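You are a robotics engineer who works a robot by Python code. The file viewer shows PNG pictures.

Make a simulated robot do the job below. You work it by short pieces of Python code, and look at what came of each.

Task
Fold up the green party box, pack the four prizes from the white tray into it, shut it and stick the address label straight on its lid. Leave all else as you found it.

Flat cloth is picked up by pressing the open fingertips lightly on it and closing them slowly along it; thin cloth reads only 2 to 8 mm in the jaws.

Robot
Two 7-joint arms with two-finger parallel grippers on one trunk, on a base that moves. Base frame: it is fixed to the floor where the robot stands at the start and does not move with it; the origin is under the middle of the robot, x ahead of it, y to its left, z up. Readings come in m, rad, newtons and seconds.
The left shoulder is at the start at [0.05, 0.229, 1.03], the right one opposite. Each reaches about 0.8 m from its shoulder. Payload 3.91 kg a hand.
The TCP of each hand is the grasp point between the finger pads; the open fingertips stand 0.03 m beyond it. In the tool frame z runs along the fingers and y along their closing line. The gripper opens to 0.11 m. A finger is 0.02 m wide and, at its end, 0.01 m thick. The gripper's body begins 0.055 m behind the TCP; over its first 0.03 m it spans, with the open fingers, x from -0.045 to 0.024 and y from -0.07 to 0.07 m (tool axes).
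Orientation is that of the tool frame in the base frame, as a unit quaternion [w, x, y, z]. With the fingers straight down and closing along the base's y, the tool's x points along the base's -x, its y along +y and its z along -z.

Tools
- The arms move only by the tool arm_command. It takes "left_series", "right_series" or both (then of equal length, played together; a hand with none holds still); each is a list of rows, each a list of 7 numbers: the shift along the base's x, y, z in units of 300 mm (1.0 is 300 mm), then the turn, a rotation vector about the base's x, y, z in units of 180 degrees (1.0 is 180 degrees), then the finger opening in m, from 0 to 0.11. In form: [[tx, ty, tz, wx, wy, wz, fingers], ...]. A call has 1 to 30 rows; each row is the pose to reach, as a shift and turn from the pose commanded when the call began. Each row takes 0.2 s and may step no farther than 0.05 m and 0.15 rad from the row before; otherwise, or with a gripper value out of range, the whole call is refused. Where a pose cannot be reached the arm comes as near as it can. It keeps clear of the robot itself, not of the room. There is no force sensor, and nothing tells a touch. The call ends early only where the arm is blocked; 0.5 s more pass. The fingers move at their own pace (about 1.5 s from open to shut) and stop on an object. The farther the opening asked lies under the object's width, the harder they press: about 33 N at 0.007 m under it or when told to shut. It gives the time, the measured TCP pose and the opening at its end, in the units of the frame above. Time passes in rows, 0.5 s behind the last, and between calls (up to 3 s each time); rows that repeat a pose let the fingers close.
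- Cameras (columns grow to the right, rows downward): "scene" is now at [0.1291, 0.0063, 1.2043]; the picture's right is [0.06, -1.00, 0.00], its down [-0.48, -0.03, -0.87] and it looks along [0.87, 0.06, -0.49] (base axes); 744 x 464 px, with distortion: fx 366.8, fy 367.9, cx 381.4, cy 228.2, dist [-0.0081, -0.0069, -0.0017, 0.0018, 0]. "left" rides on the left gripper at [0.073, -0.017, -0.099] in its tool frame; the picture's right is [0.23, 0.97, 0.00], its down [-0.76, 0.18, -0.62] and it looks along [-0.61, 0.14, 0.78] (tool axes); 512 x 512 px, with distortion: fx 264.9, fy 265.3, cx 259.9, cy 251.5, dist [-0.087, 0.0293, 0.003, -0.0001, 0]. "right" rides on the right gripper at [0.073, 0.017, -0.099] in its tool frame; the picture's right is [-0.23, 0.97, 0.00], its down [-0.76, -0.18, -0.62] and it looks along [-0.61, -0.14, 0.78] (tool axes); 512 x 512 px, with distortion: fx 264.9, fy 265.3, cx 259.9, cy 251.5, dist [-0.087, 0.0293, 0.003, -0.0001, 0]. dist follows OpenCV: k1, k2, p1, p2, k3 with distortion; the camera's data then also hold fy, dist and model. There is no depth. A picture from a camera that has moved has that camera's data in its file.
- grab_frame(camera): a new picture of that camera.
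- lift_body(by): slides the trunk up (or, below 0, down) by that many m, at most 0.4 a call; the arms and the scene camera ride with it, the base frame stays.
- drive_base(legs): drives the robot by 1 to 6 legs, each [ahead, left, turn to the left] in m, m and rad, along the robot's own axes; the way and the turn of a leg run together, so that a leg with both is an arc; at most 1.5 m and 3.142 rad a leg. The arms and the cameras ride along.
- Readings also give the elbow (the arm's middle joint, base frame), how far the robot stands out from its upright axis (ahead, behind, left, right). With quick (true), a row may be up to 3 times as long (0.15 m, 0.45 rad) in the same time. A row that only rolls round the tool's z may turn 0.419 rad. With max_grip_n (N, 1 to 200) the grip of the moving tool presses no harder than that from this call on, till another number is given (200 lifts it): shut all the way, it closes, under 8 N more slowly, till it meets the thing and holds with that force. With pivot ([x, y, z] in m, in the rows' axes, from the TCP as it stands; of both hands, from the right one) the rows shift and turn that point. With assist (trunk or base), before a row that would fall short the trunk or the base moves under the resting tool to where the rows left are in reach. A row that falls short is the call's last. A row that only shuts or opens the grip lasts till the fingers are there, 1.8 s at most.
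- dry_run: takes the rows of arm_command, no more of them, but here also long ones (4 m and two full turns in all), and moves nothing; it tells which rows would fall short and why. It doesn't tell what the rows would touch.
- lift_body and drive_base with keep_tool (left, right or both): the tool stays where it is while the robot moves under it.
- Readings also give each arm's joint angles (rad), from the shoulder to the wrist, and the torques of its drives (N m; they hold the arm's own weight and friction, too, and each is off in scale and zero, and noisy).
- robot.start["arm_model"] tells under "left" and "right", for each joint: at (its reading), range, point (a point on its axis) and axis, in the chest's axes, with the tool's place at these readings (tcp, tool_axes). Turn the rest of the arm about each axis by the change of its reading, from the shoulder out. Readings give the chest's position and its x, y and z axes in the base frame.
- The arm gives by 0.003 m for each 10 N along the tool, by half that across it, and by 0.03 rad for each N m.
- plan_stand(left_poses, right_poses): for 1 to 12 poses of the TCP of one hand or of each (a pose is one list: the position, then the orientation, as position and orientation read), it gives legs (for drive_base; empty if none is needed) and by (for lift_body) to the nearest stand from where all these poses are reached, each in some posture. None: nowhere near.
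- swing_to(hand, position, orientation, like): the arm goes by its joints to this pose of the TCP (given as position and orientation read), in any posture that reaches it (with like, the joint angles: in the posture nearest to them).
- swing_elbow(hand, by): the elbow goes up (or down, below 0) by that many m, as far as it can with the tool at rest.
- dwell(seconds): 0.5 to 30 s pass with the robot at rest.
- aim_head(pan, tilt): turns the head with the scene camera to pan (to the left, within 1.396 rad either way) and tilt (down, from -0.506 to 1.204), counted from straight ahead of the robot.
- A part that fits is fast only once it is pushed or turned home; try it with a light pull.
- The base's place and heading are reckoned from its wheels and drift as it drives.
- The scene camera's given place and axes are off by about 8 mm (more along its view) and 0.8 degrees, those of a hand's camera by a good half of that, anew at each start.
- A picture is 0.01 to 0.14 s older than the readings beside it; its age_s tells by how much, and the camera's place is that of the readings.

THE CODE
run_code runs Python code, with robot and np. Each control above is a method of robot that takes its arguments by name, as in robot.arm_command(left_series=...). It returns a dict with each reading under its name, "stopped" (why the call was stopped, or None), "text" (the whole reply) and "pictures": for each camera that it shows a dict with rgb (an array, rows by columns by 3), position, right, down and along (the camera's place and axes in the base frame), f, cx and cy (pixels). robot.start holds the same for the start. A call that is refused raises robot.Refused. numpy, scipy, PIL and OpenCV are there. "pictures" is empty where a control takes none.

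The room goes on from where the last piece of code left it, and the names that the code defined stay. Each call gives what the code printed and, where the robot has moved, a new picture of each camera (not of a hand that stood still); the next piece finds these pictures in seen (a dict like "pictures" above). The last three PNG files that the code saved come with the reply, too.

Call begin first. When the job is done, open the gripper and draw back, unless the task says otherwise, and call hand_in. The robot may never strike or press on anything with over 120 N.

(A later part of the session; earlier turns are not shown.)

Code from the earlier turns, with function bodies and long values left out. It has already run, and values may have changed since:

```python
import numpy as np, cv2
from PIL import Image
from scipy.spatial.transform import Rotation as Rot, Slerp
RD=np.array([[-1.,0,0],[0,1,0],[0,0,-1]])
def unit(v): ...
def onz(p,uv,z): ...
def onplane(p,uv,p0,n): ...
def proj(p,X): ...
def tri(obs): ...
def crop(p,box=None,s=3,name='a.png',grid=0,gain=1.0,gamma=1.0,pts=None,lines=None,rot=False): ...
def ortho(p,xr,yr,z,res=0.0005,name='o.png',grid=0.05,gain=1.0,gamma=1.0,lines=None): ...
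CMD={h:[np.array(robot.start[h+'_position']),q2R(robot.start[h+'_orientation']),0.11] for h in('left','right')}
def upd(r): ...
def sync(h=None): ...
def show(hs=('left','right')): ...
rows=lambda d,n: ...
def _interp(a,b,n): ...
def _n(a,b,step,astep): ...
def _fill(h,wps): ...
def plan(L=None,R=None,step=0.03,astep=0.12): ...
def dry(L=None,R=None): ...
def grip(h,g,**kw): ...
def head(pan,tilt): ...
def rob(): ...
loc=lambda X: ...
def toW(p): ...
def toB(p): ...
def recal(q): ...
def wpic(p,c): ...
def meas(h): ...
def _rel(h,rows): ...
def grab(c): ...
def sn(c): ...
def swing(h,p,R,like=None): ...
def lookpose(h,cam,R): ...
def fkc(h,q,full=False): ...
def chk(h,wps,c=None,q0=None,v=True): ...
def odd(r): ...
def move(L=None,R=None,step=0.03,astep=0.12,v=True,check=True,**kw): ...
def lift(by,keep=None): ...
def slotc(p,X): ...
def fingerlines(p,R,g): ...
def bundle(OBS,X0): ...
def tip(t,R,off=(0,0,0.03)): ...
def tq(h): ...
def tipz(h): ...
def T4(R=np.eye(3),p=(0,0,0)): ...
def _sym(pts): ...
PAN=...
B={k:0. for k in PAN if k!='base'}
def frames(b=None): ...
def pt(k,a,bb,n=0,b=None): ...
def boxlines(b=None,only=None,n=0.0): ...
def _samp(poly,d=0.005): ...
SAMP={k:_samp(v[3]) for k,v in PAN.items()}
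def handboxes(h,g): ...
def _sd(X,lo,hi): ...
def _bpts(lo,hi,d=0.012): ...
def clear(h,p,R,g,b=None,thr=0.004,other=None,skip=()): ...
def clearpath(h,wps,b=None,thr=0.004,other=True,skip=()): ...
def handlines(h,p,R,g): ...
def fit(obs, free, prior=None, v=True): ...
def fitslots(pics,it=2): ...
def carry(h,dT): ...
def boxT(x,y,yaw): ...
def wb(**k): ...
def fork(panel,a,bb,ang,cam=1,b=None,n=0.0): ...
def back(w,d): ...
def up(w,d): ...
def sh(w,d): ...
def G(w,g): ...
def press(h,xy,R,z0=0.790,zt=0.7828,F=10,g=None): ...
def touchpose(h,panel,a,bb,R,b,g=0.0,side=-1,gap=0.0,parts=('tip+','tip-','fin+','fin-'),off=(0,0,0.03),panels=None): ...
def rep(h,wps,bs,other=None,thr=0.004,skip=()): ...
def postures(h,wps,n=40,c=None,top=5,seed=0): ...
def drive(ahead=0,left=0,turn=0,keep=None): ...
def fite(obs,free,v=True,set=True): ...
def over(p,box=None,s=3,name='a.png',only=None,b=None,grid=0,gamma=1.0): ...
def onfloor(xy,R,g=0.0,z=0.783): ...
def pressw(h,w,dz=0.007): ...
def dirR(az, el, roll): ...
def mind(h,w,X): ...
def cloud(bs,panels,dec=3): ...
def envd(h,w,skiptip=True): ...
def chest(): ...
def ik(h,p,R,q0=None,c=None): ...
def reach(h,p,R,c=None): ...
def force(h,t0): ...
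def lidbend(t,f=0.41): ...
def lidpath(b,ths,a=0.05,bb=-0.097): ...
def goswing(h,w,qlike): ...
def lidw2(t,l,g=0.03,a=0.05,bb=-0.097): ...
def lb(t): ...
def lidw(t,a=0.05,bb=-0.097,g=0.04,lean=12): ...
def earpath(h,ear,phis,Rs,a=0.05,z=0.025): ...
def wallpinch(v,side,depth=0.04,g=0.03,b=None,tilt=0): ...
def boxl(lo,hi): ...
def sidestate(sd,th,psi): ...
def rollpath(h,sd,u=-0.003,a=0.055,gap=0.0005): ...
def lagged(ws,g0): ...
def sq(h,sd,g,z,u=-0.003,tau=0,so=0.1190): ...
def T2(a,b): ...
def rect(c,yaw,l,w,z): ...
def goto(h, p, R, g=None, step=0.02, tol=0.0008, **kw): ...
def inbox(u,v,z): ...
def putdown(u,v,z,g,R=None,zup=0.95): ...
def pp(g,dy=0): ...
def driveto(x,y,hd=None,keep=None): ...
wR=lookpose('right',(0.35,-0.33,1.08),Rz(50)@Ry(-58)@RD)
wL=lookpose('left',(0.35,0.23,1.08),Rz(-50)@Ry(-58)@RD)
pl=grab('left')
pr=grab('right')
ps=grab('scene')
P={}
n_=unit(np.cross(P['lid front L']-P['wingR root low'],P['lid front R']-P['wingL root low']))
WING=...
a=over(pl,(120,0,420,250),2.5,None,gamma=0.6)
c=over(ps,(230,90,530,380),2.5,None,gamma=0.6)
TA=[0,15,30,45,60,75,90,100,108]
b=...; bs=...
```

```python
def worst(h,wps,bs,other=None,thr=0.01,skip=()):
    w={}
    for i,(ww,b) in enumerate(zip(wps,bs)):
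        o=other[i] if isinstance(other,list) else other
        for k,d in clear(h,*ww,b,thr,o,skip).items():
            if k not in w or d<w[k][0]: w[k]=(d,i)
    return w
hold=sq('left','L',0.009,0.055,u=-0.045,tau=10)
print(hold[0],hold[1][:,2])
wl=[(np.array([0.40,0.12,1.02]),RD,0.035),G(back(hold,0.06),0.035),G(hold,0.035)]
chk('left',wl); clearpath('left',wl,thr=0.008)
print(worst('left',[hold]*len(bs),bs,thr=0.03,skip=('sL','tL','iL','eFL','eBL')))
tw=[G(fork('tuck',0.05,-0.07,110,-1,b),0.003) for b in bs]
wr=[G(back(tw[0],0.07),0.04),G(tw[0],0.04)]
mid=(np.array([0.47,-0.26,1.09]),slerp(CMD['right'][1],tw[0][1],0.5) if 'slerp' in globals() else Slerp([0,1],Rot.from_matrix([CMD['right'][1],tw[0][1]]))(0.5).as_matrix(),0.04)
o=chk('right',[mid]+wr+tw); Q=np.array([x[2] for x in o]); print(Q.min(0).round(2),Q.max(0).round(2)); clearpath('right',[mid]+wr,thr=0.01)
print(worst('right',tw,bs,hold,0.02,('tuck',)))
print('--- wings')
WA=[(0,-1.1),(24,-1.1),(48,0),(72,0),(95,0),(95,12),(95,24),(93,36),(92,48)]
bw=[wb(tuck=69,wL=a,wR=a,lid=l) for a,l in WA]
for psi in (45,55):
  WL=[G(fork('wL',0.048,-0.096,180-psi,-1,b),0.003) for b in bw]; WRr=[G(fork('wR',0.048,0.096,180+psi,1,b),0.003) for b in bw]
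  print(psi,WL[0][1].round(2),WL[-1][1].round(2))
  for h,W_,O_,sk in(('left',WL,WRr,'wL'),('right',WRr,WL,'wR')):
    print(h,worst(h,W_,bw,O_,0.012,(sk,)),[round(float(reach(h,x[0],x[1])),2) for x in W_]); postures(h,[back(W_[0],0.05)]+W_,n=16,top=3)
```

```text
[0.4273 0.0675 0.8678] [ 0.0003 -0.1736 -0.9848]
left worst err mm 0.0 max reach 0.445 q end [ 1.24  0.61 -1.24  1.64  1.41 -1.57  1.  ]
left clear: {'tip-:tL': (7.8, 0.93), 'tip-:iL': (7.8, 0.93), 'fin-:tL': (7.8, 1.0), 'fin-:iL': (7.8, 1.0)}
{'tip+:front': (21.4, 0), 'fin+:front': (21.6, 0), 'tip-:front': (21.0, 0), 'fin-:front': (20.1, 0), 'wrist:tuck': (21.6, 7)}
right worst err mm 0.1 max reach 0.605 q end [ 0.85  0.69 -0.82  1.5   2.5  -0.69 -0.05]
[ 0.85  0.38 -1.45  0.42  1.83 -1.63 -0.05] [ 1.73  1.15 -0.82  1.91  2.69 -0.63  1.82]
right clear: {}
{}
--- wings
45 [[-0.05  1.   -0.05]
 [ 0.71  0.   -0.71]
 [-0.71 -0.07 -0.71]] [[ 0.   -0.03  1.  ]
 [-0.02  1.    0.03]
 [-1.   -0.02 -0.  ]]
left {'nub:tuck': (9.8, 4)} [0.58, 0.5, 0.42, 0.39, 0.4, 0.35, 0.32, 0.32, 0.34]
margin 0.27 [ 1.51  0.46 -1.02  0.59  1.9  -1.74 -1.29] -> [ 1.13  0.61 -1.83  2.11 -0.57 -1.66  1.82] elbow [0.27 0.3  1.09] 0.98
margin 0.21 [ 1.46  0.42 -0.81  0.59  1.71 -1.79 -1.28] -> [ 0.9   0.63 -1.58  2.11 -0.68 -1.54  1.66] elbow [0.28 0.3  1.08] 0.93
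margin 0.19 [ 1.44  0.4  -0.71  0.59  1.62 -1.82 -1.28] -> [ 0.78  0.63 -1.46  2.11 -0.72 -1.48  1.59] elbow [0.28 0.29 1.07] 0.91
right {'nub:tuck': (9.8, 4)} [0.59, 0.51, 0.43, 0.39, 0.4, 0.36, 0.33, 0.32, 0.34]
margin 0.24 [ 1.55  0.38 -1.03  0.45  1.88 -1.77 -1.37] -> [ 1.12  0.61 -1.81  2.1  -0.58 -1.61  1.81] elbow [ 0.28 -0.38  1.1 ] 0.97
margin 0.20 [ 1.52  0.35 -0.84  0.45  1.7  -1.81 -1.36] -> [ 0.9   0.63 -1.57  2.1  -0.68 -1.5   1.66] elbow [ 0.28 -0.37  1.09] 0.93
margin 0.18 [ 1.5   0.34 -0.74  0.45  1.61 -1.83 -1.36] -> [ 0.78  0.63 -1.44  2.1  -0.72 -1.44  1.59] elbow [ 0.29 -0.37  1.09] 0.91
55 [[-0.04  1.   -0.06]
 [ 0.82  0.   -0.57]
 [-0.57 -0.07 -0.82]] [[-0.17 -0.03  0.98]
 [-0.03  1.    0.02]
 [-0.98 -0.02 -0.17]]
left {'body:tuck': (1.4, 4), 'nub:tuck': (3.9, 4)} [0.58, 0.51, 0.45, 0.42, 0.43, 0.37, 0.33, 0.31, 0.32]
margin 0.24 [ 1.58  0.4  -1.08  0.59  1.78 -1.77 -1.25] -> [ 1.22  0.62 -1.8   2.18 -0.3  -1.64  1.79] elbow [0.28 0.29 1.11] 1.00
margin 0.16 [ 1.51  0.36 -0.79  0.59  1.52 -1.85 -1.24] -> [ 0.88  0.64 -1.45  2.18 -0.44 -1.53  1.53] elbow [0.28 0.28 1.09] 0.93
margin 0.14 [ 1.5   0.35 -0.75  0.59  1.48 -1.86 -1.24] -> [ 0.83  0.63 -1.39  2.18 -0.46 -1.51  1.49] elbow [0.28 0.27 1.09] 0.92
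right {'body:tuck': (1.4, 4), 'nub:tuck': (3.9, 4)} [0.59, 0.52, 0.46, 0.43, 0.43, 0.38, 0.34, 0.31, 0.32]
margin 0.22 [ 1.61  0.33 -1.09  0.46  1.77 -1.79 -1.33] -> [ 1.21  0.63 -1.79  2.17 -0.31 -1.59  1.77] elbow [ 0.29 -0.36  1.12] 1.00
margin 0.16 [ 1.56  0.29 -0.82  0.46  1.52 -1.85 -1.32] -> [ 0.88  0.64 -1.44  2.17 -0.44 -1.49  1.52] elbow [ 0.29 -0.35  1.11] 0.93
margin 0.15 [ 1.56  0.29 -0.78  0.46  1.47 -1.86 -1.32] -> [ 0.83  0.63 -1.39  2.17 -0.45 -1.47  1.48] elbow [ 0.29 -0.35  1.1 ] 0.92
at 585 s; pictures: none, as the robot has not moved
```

```python
move(L=[(np.array([0.375,0.12,1.02]),RD,0.035)],R=[(mid[0]-[0.03,0,0],mid[1],0.04)])
driveto(-0.036,-0.051)
for psi in (45,52):
  WL=[G(fork('wL',0.048,-0.096,180-psi,1,b),0.003) for b in bw]; WRr=[G(fork('wR',0.048,0.096,180+psi,-1,b),0.003) for b in bw]
  for h,W_,O_,sk in(('left',WL,WRr,'wL'),('right',WRr,WL,'wR')):
    print(h,worst(h,W_,bw,O_,0.012,(sk,)),[round(float(reach(h,x[0],x[1])),2) for x in W_]); postures(h,[back(W_[0],0.05)]+W_,n=20,top=3)
ps=grab('scene'); over(ps,(230,90,530,400),3,'b.png',gamma=0.6)
```

```text
left p [0.3748 0.1208 1.018 ] err mm [-0.2  0.8 -2. ] rot err [ 0.2 -0.1  0.2] g 0.0649 q [1.712, 0.742, -1.365, 1.824, 1.749, -1.838, 1.133]
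right p [ 0.4405 -0.26    1.0894] err mm [ 0.5  0.  -0.6] rot err [-0.3  0.3 -0. ] g 0.0404 q [1.759, 0.993, -1.417, 1.546, 2.25, -1.318, 0.908]
chest [-0.036  -0.0506  1.089 ] heading -0.015
left {} [0.56, 0.48, 0.4, 0.36, 0.38, 0.33, 0.3, 0.29, 0.31]
margin -0.00 [ 1.52  0.62 -1.18  0.86  2.08 -1.64  1.95] -> [ 2.37  0.67 -2.57  1.83  2.28 -0.34  3.  ] elbow [0.28 0.34 1.08] 1.06
margin -0.00 [ 1.81  0.62 -1.89  0.86  2.61 -1.46  1.78] -> [ 2.37  0.67 -2.57  1.83  2.28 -0.34  3.  ] elbow [0.27 0.34 1.15] 1.13
margin -0.01 [ 1.55  0.62 -1.26  0.86 -1.01  1.62 -1.21] -> [ 1.95  0.07 -2.57  2.24 -2.86  1.81  2.69] elbow [0.28 0.34 1.09] 1.07
right {} [0.57, 0.48, 0.41, 0.37, 0.38, 0.33, 0.3, 0.3, 0.32]
margin -0.01 [ 1.66  0.58 -1.51  0.79 -0.81  1.57 -1.29] -> [ 1.96  0.04 -2.57  2.23 -2.86  1.78  2.69] elbow [ 0.28 -0.43  1.11] 1.10
margin -0.01 [ 1.61  0.57 -1.38  0.79 -0.91  1.6  -1.26] -> [ 1.96  0.04 -2.57  2.23 -2.86  1.78  2.69] elbow [ 0.28 -0.43  1.1 ] 1.08
margin -0.01 [ 1.53  0.55 -1.16  0.79 -1.09  1.67 -1.22] -> [ 1.96  0.04 -2.57  2.23 -2.86  1.78  2.69] elbow [ 0.29 -0.43  1.08] 1.06
left {'body:tuck': (3.1, 4)} [0.56, 0.48, 0.42, 0.38, 0.4, 0.34, 0.3, 0.29, 0.3]
margin -0.00 [ 1.89  0.57 -2.    0.86  2.6  -1.47  1.81] -> [ 2.39  0.59 -2.57  1.77  2.34 -0.47  3.  ] elbow [0.27 0.33 1.17] 1.15
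margin -0.00 [ 1.58  0.58 -1.22  0.86  2.   -1.67  1.99] -> [ 2.39  0.59 -2.57  1.77  2.34 -0.47  3.  ] elbow [0.28 0.33 1.1 ] 1.07
margin -0.00 [ 1.46  0.52 -0.91  0.86  1.75 -1.78  2.03] -> [ 0.81  0.09 -0.12  1.84  0.51 -2.01  3.  ] elbow [0.29 0.32 1.07] 0.89
right {'body:tuck': (3.1, 4)} [0.57, 0.49, 0.42, 0.39, 0.4, 0.35, 0.31, 0.29, 0.3]
margin -0.01 [ 1.35  0.31 -0.39  0.79  1.26 -2.    1.97] -> [ 0.78 -0.05 -0.11  1.86  0.29 -2.01  3.  ] elbow [ 0.31 -0.37  1.04] 0.88
margin -0.01 [ 1.44  0.43 -0.78  0.79  1.62 -1.85  1.99] -> [ 0.78 -0.05 -0.11  1.86  0.29 -2.01  3.  ] elbow [ 0.3  -0.4   1.07] 0.88
margin -0.01 [ 1.48  0.47 -0.91  0.79  1.74 -1.8   1.99] -> [ 0.78 -0.05 -0.11  1.86  0.29 -2.01  3.  ] elbow [ 0.3  -0.4   1.08] 0.88
at 590 s; pictures: scene, right, left, b.png
```

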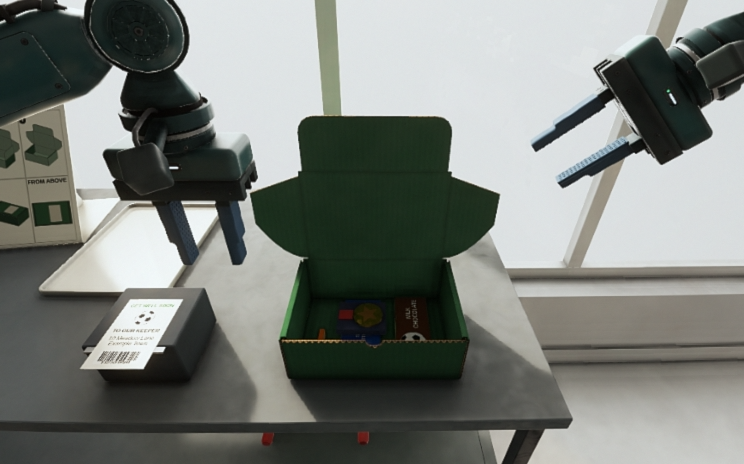

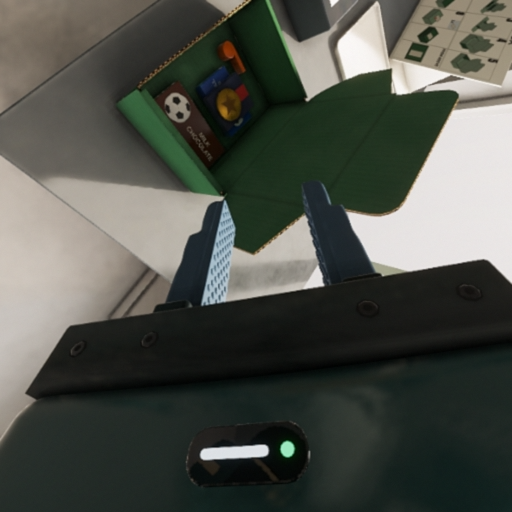

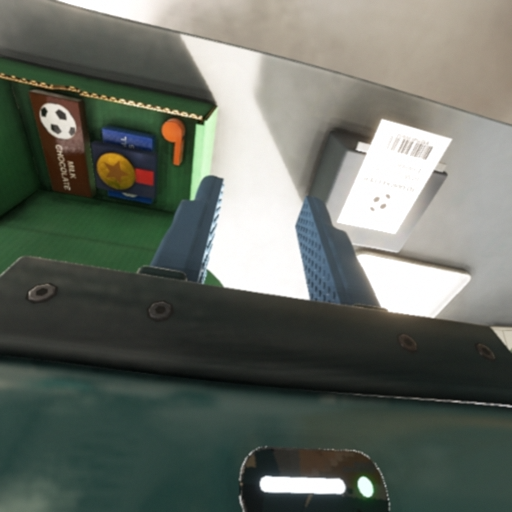

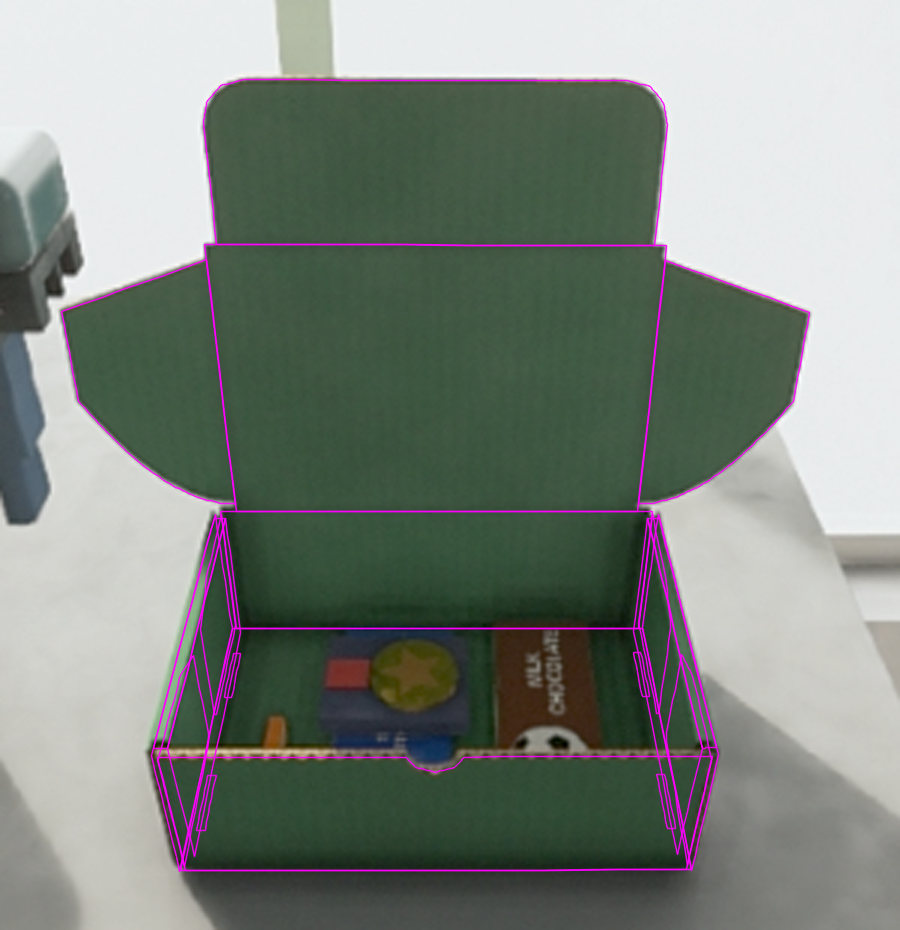

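```python
hold=sq('left','L',0.009,0.055,u=-0.045,tau=0)
print(worst('left',[hold]*len(bs),bs,thr=0.03,skip=('sL','tL','iL','eFL','eBL')))
wl=[G(back(hold,0.07),0.035),G(hold,0.035)]
clearpath('left',wl,thr=0.008); clearpath('right',wr,thr=0.008)
move(L=wl,R=wr,step=0.02)
pl=grab('left'); pr=grab('right'); a=over(pl,(100,60,420,300),2.5,None,gamma=0.6); b=over(pr,(100,60,420,300),2.5,None,gamma=0.6); Image.fromarray(np.hstack([a,b])).save('a.png')
```

```text
{'tip+:front': (21.4, 0), 'fin+:front': (20.5, 0), 'tip-:front': (20.9, 0), 'fin-:front': (20.1, 0), 'wrist:tuck': (17.2, 6)}
left clear: {}
right clear: {}
left p [0.4292 0.0638 0.869 ] err mm [1.9 1.6 1.5] rot err [-0.1 -0.1  0.1] g 0.035 q [1.501, 0.59, -1.573, 1.726, 1.506, -1.536, 1.154]
right p [ 0.569  -0.153   1.0742] err mm [ 1.  -2.8 -0.4] rot err [ 0.3 -0.1  0.2] g 0.0404 q [1.489, 0.482, -1.162, 0.89, 2.428, -1.365, 1.983]
at 594 s; pictures: scene, right, left, a.png
```

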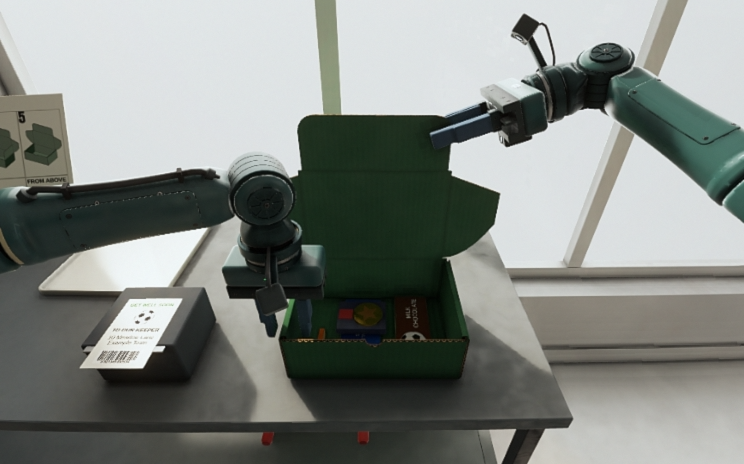

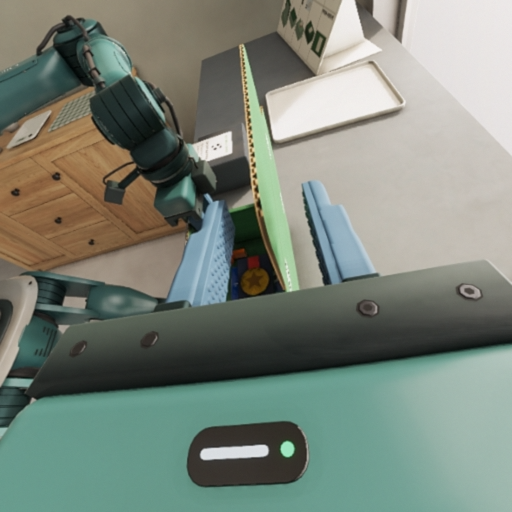

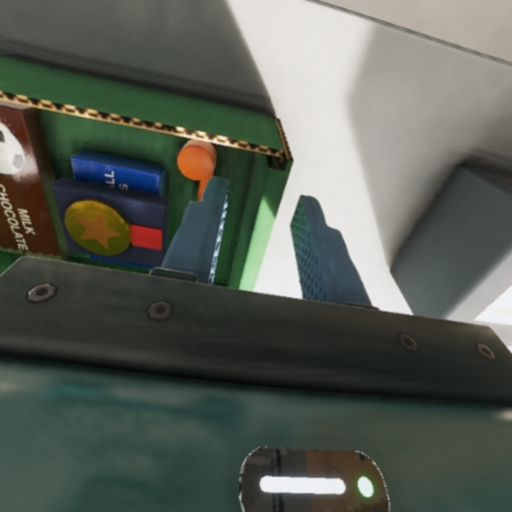

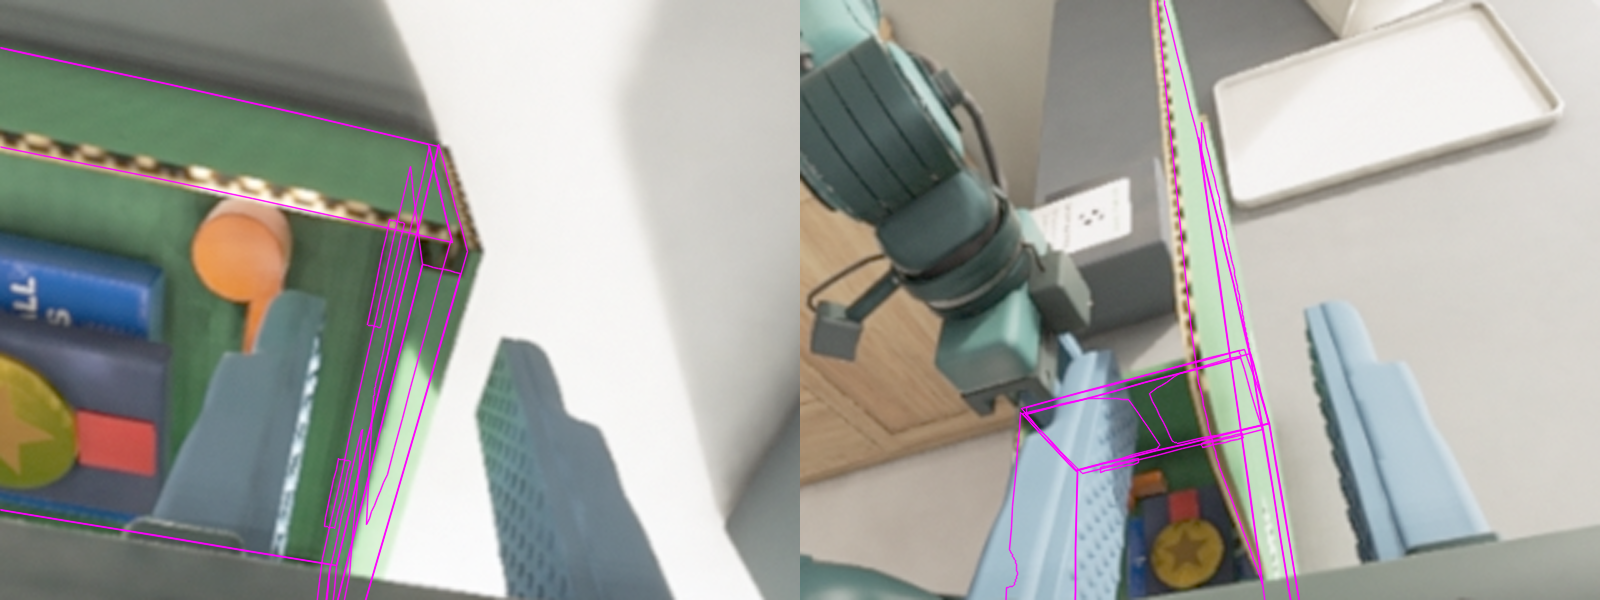

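```python
grip('left',0.0,max_grip_n=25); grip('right',0.0,max_grip_n=25)
t0r=tq('right'); t0l=tq('left')
def tk(t,g=0.0,b=None): return G(fork('tuck',0.05,-0.07,110,-1,wb(tuck=t)),g)
move(R=[tk(t) for t in range(6,61,6)],astep=0.11); print(force('right',t0r).round(1),force('left',t0l).round(1)); show(['left'])
ps=grab('scene'); over(ps,(230,60,600,400),3,'b.png',gamma=0.6,b=wb(tuck=60))
```

```text
left p [0.4292 0.0638 0.8691] err mm [1.9 1.6 1.6] rot err [-0.1 -0.1  0.1] g 0.0089 q [1.501, 0.59, -1.573, 1.726, 1.506, -1.536, 1.154]
right p [ 0.569  -0.1529  1.0743] err mm [ 1.  -2.7 -0.3] rot err [ 0.2 -0.1 -0.1] g 0.0022 q [1.491, 0.482, -1.162, 0.89, 2.428, -1.365, 1.981]
right p [ 0.5117 -0.152   1.0481] err mm [-2.1 -1.6 -0.2] rot err [0.3 0.4 0.2] g 0.0023 q [1.119, 0.787, -0.934, 1.607, 2.197, -0.796, 1.241]
[0.8 4.8 1. ] [ 2.8  0.1 -0.9]
left p [0.4278 0.063  0.8674] err mm [ 0.5  0.8 -0.1] rot err [-0.1 -0.1  0.2] g 0.0089 q [1.496, 0.59, -1.576, 1.723, 1.501, -1.532, 1.154]
at 600 s; pictures: scene, right, left, b.png
```

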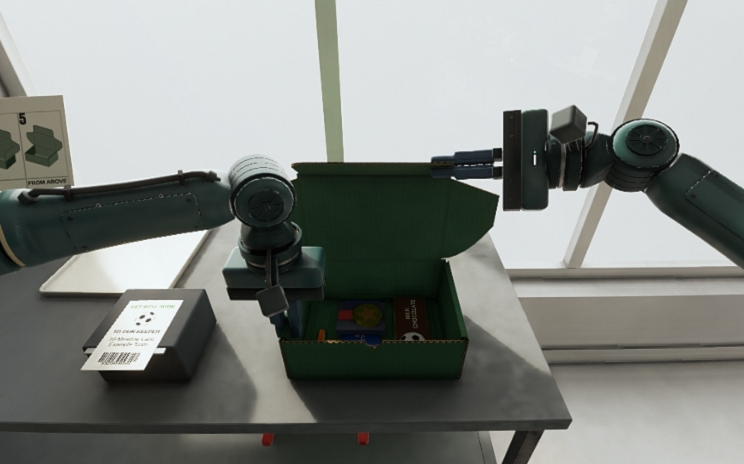

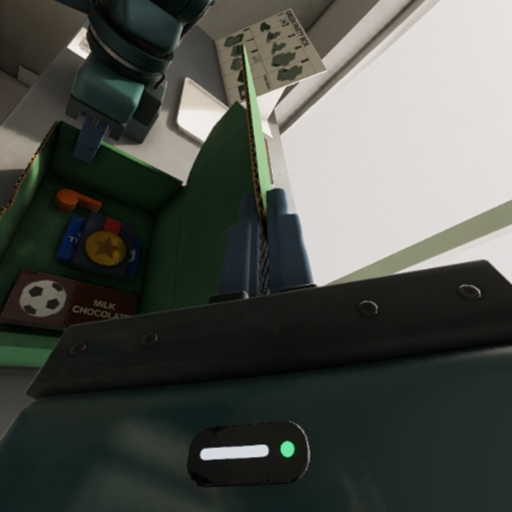

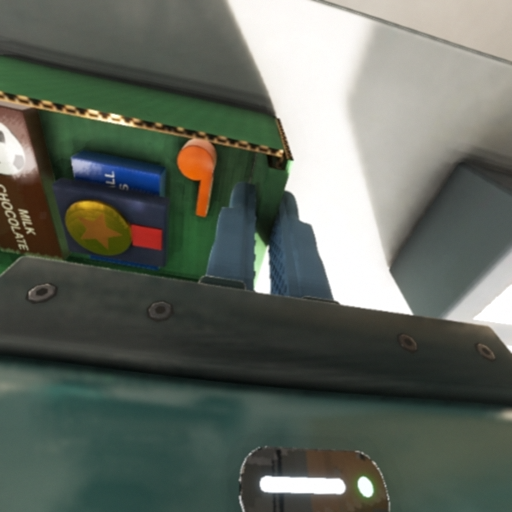

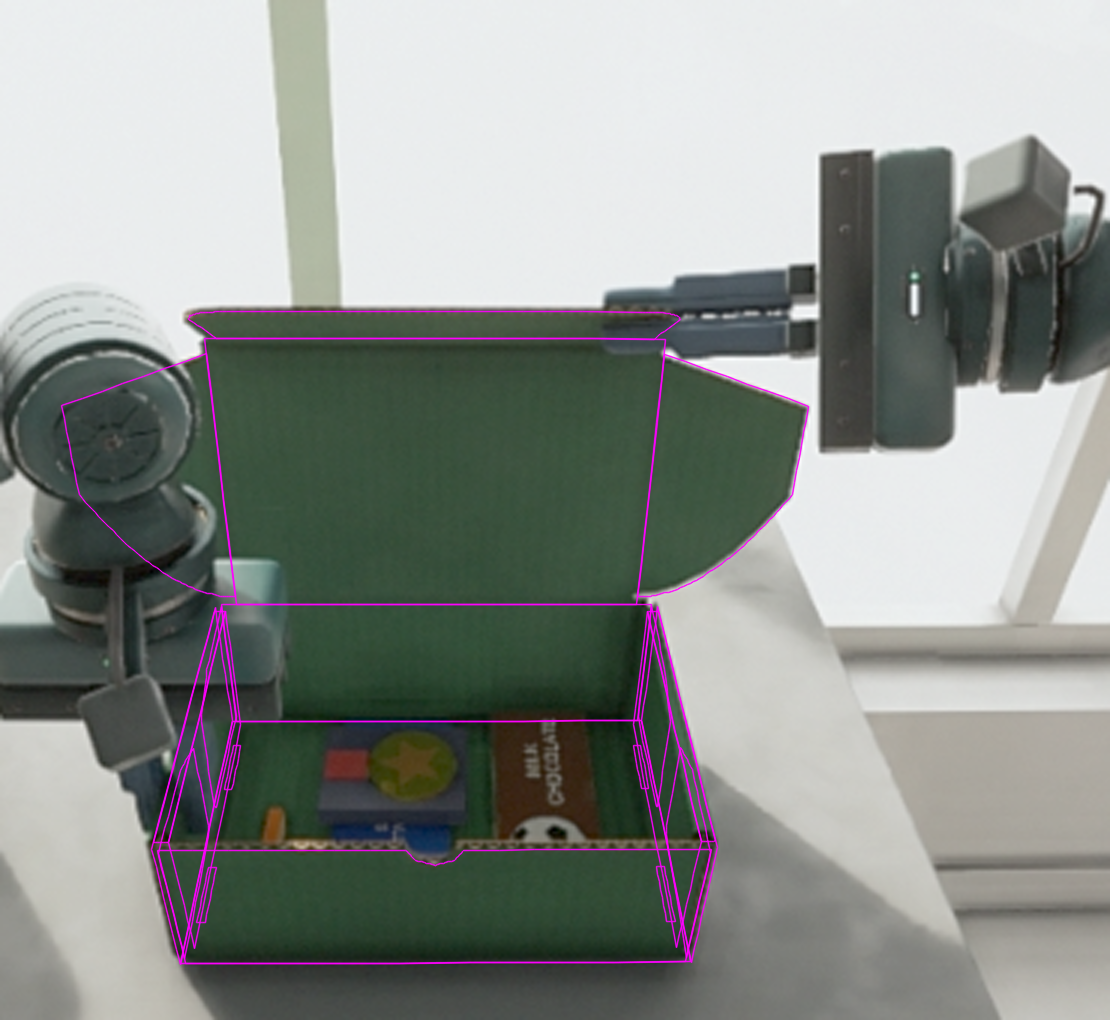

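```python
move(R=[tk(t) for t in (66,72,78,84,90,95,100,104)],astep=0.11)
pr=grab('right'); over(pr,(100,0,420,300),3,'a.png',gamma=0.6,b=wb(tuck=104),only=['lid','tuck','wL'])
move(R=[tk(t) for t in (98,92,86,80,74,68,65)],astep=0.11,v=False)
grip('right',0.03); move(R=[G(back(tk(65),0.06),0.03)],step=0.02)
B['tuck']=65
pr=grab('right'); over(pr,(100,0,420,300),3,'b.png',gamma=0.6,only=['lid','tuck','wL'],grid=20)
```

```text
right p [ 0.5045 -0.1515  1.0046] err mm [ 0.1 -1.2  0.5] rot err [-0.1 -0.1  0.3] g 0.0022 q [0.717, 0.663, -0.614, 1.642, 2.218, -0.73, 0.25]
right p [ 0.5101 -0.151   1.0452] err mm [-1.  -0.6  1.4] rot err [-0.1  0.3 -0.2] g 0.0303 q [1.089, 0.791, -0.918, 1.634, 2.182, -0.754, 1.157]
right p [ 0.4938 -0.2063  1.0534] err mm [ 0.6  0.4 -0.4] rot err [-0.1  0.3 -0.2] g 0.0303 q [1.042, 0.93, -0.84, 1.669, 2.299, -0.841, 1.087]
at 605 s; pictures: scene, right, a.png, b.png
```

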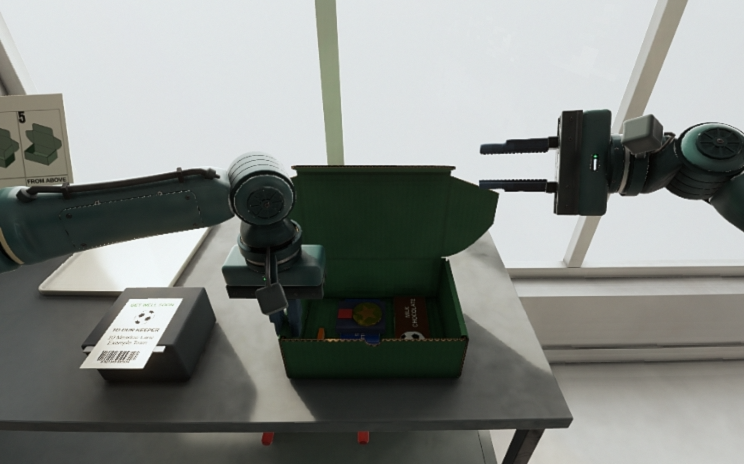

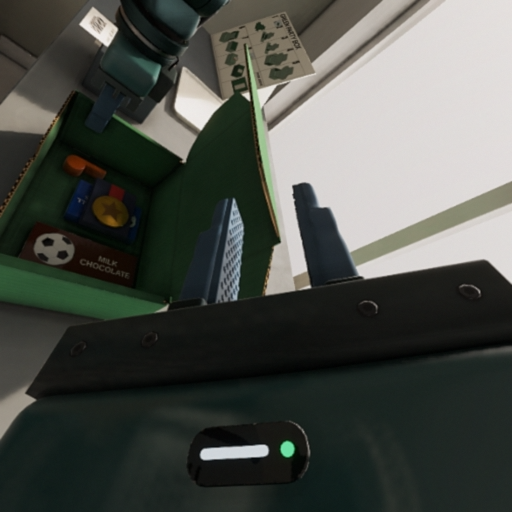

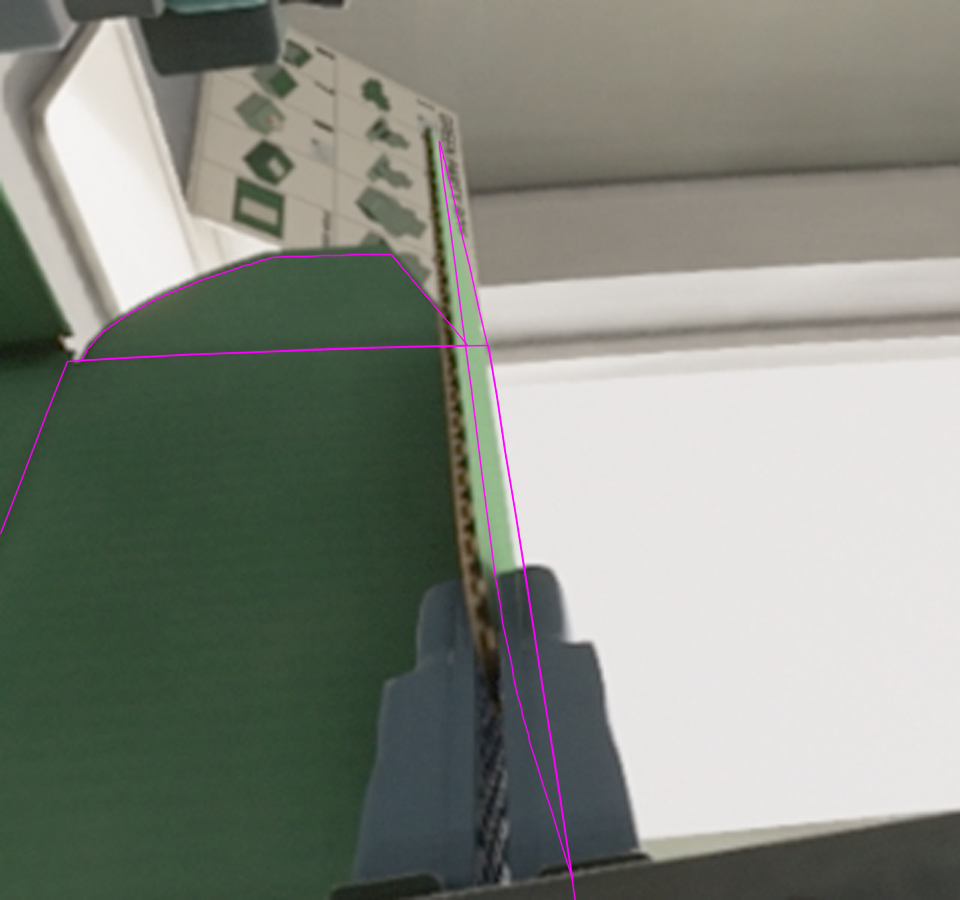

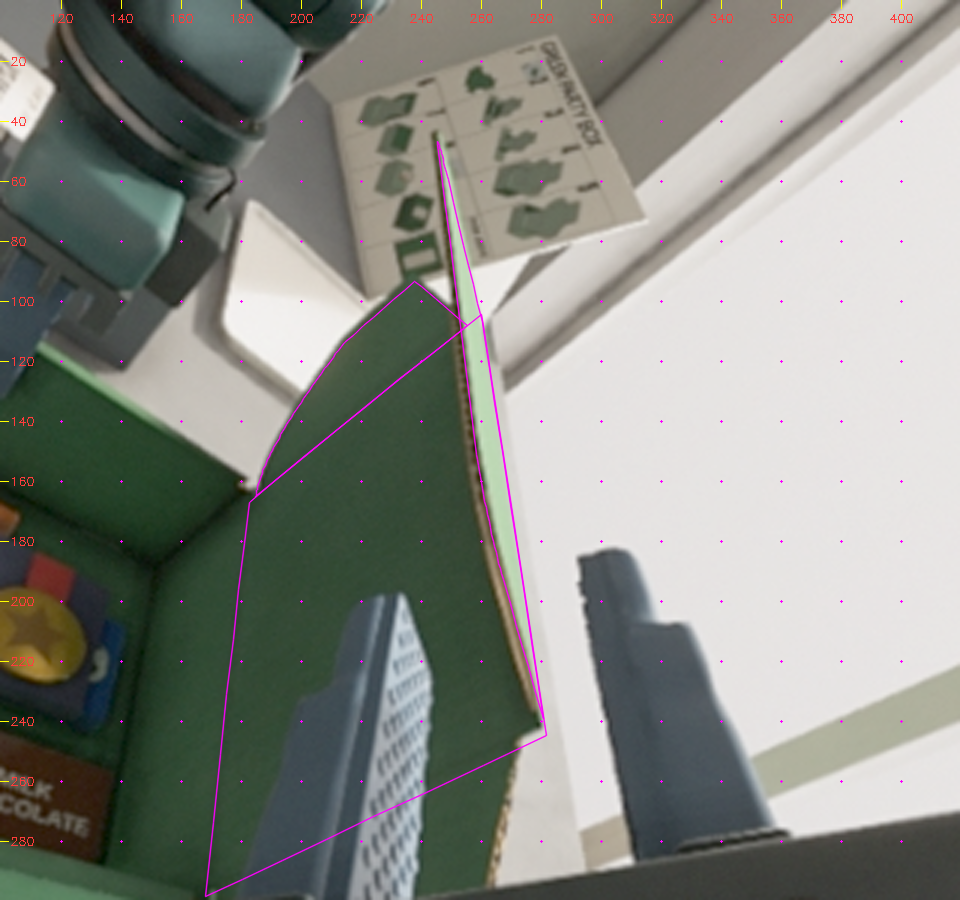

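```python
B['tuck']=66
WA=[(0,-1.1),(24,-1.1),(48,0),(72,0),(96,0),(96,12),(96,24),(94,36),(92,46),(91,52)]
bw=[wb(wL=a,wR=a,lid=l) for a,l in WA]
for psi,a0,b0 in ((45,0.05,0.098),(49,0.053,0.098),(53,0.056,0.098)):
  WL=[G(fork('wL',a0,-b0,180-psi,-1,b),0.003) for b in bw]; WRr=[G(fork('wR',a0,b0,180+psi,1,b),0.003) for b in bw]
  print(psi,a0,b0)
  for h,W_,O_,sk in(('left',WL,WRr,'wL'),('right',WRr,WL,'wR'))[:1]:
    print(h,worst(h,W_,bw,O_,0.025,(sk,)),[round(float(reach(h,x[0],x[1])),2) for x in W_]); postures(h,[back(W_[0],0.05)]+W_,n=14,top=2)
    print('open',clear(h,W_[-1][0],W_[-1][1],0.02,bw[-1],0.012))
```

```text
45 0.05 0.098
left {'body:tuck': (14.8, 4), 'nub:tuck': (10.8, 4), 'fin+:sL': (9.2, 9), 'fin+:tL': (9.4, 9), 'fin+:iL': (9.5, 9), 'cam:table': (0.9, 9), 'fin+:front': (9.2, 9), 'fin-:front': (9.3, 9), 'tip+:eFL': (16.3, 9), 'fin+:eFL': (11.2, 9), 'tip-:eFL': (19.6, 9), 'fin-:eFL': (15.5, 9), 'tip+:sL': (12.8, 9), 'tip-:sL': (18.1, 9), 'fin-:sL': (15.9, 9), 'tip+:tL': (12.8, 9), 'tip-:tL': (14.7, 9), 'fin-:tL': (12.0, 9), 'tip+:iL': (12.9, 9), 'tip-:iL': (14.7, 9), 'fin-:iL': (12.0, 9)} [0.56, 0.48, 0.4, 0.36, 0.38, 0.33, 0.3, 0.29, 0.31, 0.32]
margin 0.23 [ 1.46  0.59 -1.    0.85  1.94 -1.71 -1.17] -> [ 1.15  0.6  -1.96  2.16 -0.68 -1.77  1.86] elbow [0.28 0.34 1.07] 0.97
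margin 0.15 [ 1.38  0.53 -0.75  0.85  1.74 -1.8  -1.14] -> [ 0.89  0.65 -1.69  2.16 -0.81 -1.62  1.7 ] elbow [0.29 0.32 1.05] 0.92
open {'fin+:front': 9.2, 'fin-:front': 9.4, 'fin+:eFL': 11.2, 'tip+:wL': 8.5, 'fin+:wL': 8.5, 'tip-:wL': 8.5, 'fin-:wL': 8.5, 'fin+:sL': 9.2, 'fin+:tL': 9.4, 'fin+:iL': 10.1, 'cam:table': 0.9}
49 0.053 0.098
left {'nub:tuck': (9.9, 4), 'body:tuck': (11.9, 4), 'tip+:sL': (12.0, 9), 'fin+:sL': (10.5, 9), 'tip+:tL': (12.0, 9), 'fin+:tL': (10.5, 9), 'tip-:tL': (13.9, 9), 'tip+:iL': (12.1, 9), 'fin+:iL': (10.6, 9), 'tip-:iL': (13.9, 9), 'fin+:front': (10.6, 9), 'fin-:front': (10.7, 9), 'tip+:eFL': (15.4, 9), 'fin+:eFL': (12.6, 9), 'tip-:eFL': (18.8, 9), 'fin-:eFL': (16.6, 9), 'tip-:sL': (17.4, 9), 'fin-:sL': (16.6, 9), 'fin-:tL': (12.7, 9), 'fin-:iL': (12.7, 9), 'cam:table': (11.5, 9)} [0.56, 0.48, 0.41, 0.37, 0.38, 0.33, 0.3, 0.29, 0.3, 0.31]
margin 0.21 [ 1.49  0.57 -1.02  0.85  1.89 -1.73 -1.15] -> [ 1.18  0.6  -1.96  2.2  -0.59 -1.77  1.86] elbow [0.28 0.33 1.08] 0.98
margin 0.11 [ 1.39  0.5  -0.72  0.85  1.65 -1.84 -1.13] -> [ 0.87  0.66 -1.63  2.2  -0.74 -1.6   1.65] elbow [0.29 0.31 1.05] 0.92
open {'fin+:front': 10.6, 'fin-:front': 10.9, 'tip+:wL': 8.5, 'fin+:wL': 8.5, 'tip-:wL': 8.5, 'fin-:wL': 8.5, 'nub:tuck': 11.7, 'fin+:sL': 10.5, 'fin+:tL': 10.5, 'fin+:iL': 11.2, 'cam:table': 11.5}
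53 0.056 0.098
left {'nub:tuck': (9.0, 4), 'body:tuck': (9.1, 4), 'tip+:sL': (9.8, 9), 'fin+:sL': (9.8, 9), 'tip+:tL': (9.8, 9), 'fin+:tL': (9.9, 9), 'tip-:tL': (12.0, 9), 'tip+:iL': (9.9, 9), 'fin+:iL': (9.9, 9), 'tip-:iL': (12.0, 9), 'fin+:front': (11.6, 9), 'fin-:front': (11.8, 9), 'tip+:eFL': (14.1, 9), 'fin+:eFL': (13.1, 9), 'tip-:eFL': (17.7, 9), 'fin-:eFL': (16.9, 9), 'tip-:sL': (15.9, 9), 'fin-:sL': (16.1, 9), 'fin-:tL': (12.2, 9), 'fin-:iL': (12.2, 9), 'cam:table': (22.3, 9)} [0.56, 0.48, 0.41, 0.38, 0.39, 0.34, 0.3, 0.28, 0.29, 0.3]
margin 0.20 [ 1.52  0.55 -1.04  0.84  1.84 -1.76 -1.14] -> [ 1.21  0.61 -1.95  2.23 -0.49 -1.76  1.85] elbow [0.29 0.32 1.08] 0.99
margin 0.08 [ 1.42  0.48 -0.73  0.84  1.59 -1.87 -1.12] -> [ 0.87  0.67 -1.61  2.23 -0.65 -1.61  1.61] elbow [0.29 0.31 1.06] 0.92
open {'fin+:front': 11.6, 'fin-:front': 11.9, 'tip+:wL': 8.5, 'fin+:wL': 8.5, 'tip-:wL': 8.5, 'fin-:wL': 8.5, 'nub:tuck': 10.7, 'tip+:sL': 9.8, 'fin+:sL': 9.8, 'tip+:tL': 9.8, 'fin+:tL': 9.9, 'tip+:iL': 10.7, 'fin+:iL': 10.6}
at 605 s; pictures: none, as the robot has not moved
```

```python
psi,a0,b0=52,0.054,0.096
def wgL(b,g=0.0): return G(fork('wL',a0,-b0,180-psi,-1,b),g)
def wgR(b,g=0.0): return G(fork('wR',a0,b0,180+psi,1,b),g)
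grip('left',0.035); move(L=[G(up(hold,0.05),0.035),(np.array([0.40,0.12,0.98]),RD,0.035)],R=[(CMD['right'][0]+[-0.02,-0.06,0.02],None,0.035)],step=0.025)
def half(Ra,Rb_,f=0.5): return Slerp([0,1],Rot.from_matrix([Ra,Rb_]))(f).as_matrix()
pL=G(back(wgL(bw[0]),0.07),0.035); pR=G(back(wgR(bw[0]),0.07),0.035)
wl=[(np.array([0.47,0.22,1.05]),half(RD,pL[1]),0.035),pL]
wr=[(np.array([0.47,-0.30,1.06]),half(CMD['right'][1],pR[1]),0.035),pR]
for h,w,f in(('left',wl,wgL),('right',wr,wgR)):
    o=chk(h,w+[f(b) for b in bw]); Q=np.array([x[2] for x in o]); print(Q.min(0).round(2),Q.max(0).round(2)); clearpath(h,w,thr=0.02)
```

```text
left p [0.4275 0.0626 0.8675] err mm [0.2 0.4 0. ] rot err [ 0.1 -0.2  0. ] g 0.0349 q [1.501, 0.588, -1.573, 1.724, 1.504, -1.539, 1.152]
left p [0.4014 0.1216 0.9804] err mm [1.4 1.6 0.4] rot err [ 0.1 -0.2  0.1] g 0.0349 q [1.665, 0.775, -1.421, 1.859, 1.696, -1.756, 1.117]
right p [ 0.4763 -0.2662  1.0735] err mm [ 3.1  0.6 -0.3] rot err [-0.1  0.3 -0.2] g 0.0353 q [0.993, 1.058, -0.731, 1.662, 2.409, -0.963, 1.037]
left worst err mm 0.1 max reach 0.578 q end [ 1.31  0.57 -2.07  2.22 -0.45 -1.8   1.95]
[ 1.31  0.55 -2.07  0.79 -0.45 -1.8  -1.18] [ 1.66  0.97 -1.15  2.3   1.95 -1.18  1.95]
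left clear: {}
right worst err mm 0.0 max reach 0.585 q end [ 1.03  0.63 -1.76  2.2  -0.6  -1.64  1.72]
[ 0.99  0.45 -1.76  0.72 -0.6  -1.88 -1.19] [ 1.52  1.04 -0.68  2.28  2.42 -1.04  1.72]
right clear: {}
at 609 s; pictures: scene, right, left
```

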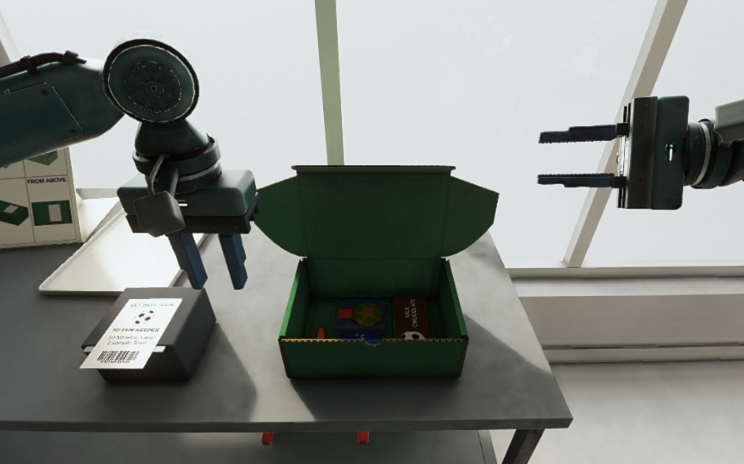

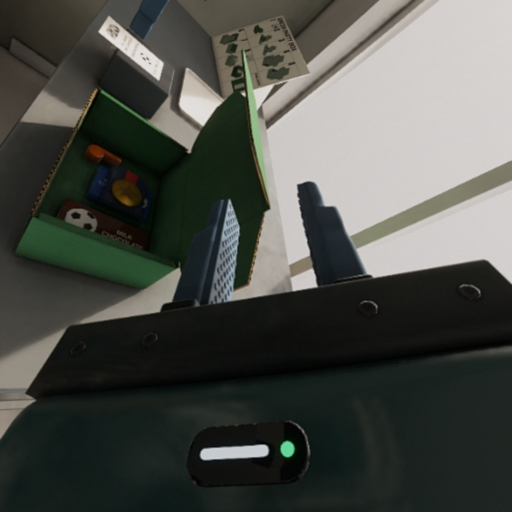

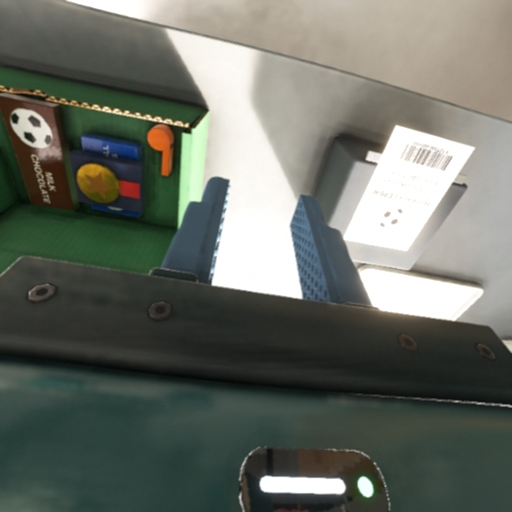

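```python
move(L=wl,R=wr,step=0.025)
move(L=[G(back(wgL(bw[0]),0.04),0.035)],R=[G(back(wgR(bw[0]),0.04),0.035)],step=0.015)
pl=grab('left'); pr=grab('right'); a=over(pl,(100,0,420,300),2.5,None,gamma=0.6); b=over(pr,(100,0,420,300),2.5,None,gamma=0.6); Image.fromarray(np.hstack([a,b])).save('a.png')
```

```text
left p [0.5645 0.1709 1.0398] err mm [-0.4  0.9  0.6] rot err [-0.3  0.1 -0.4] g 0.0349 q [1.567, 0.555, -1.096, 0.787, 1.904, -1.772, -1.178]
right p [ 0.5647 -0.2755  1.0398] err mm [-1.  -1.4  0.6] rot err [-0.1 -0.1  0.2] g 0.0353 q [1.515, 0.45, -0.866, 0.707, 1.688, -1.861, -1.204]
left p [0.5632 0.152  1.0167] err mm [-0.1  0.5  1. ] rot err [-0.   0.1 -0. ] g 0.0349 q [1.56, 0.574, -1.189, 0.862, 1.974, -1.684, -1.148]
right p [ 0.5628 -0.2546  1.0142] err mm [-1.2  1.  -1.5] rot err [-0.1  0.1  0.1] g 0.0353 q [1.473, 0.478, -0.935, 0.812, 1.758, -1.78, -1.15]
at 614 s; pictures: scene, right, left, a.png
```

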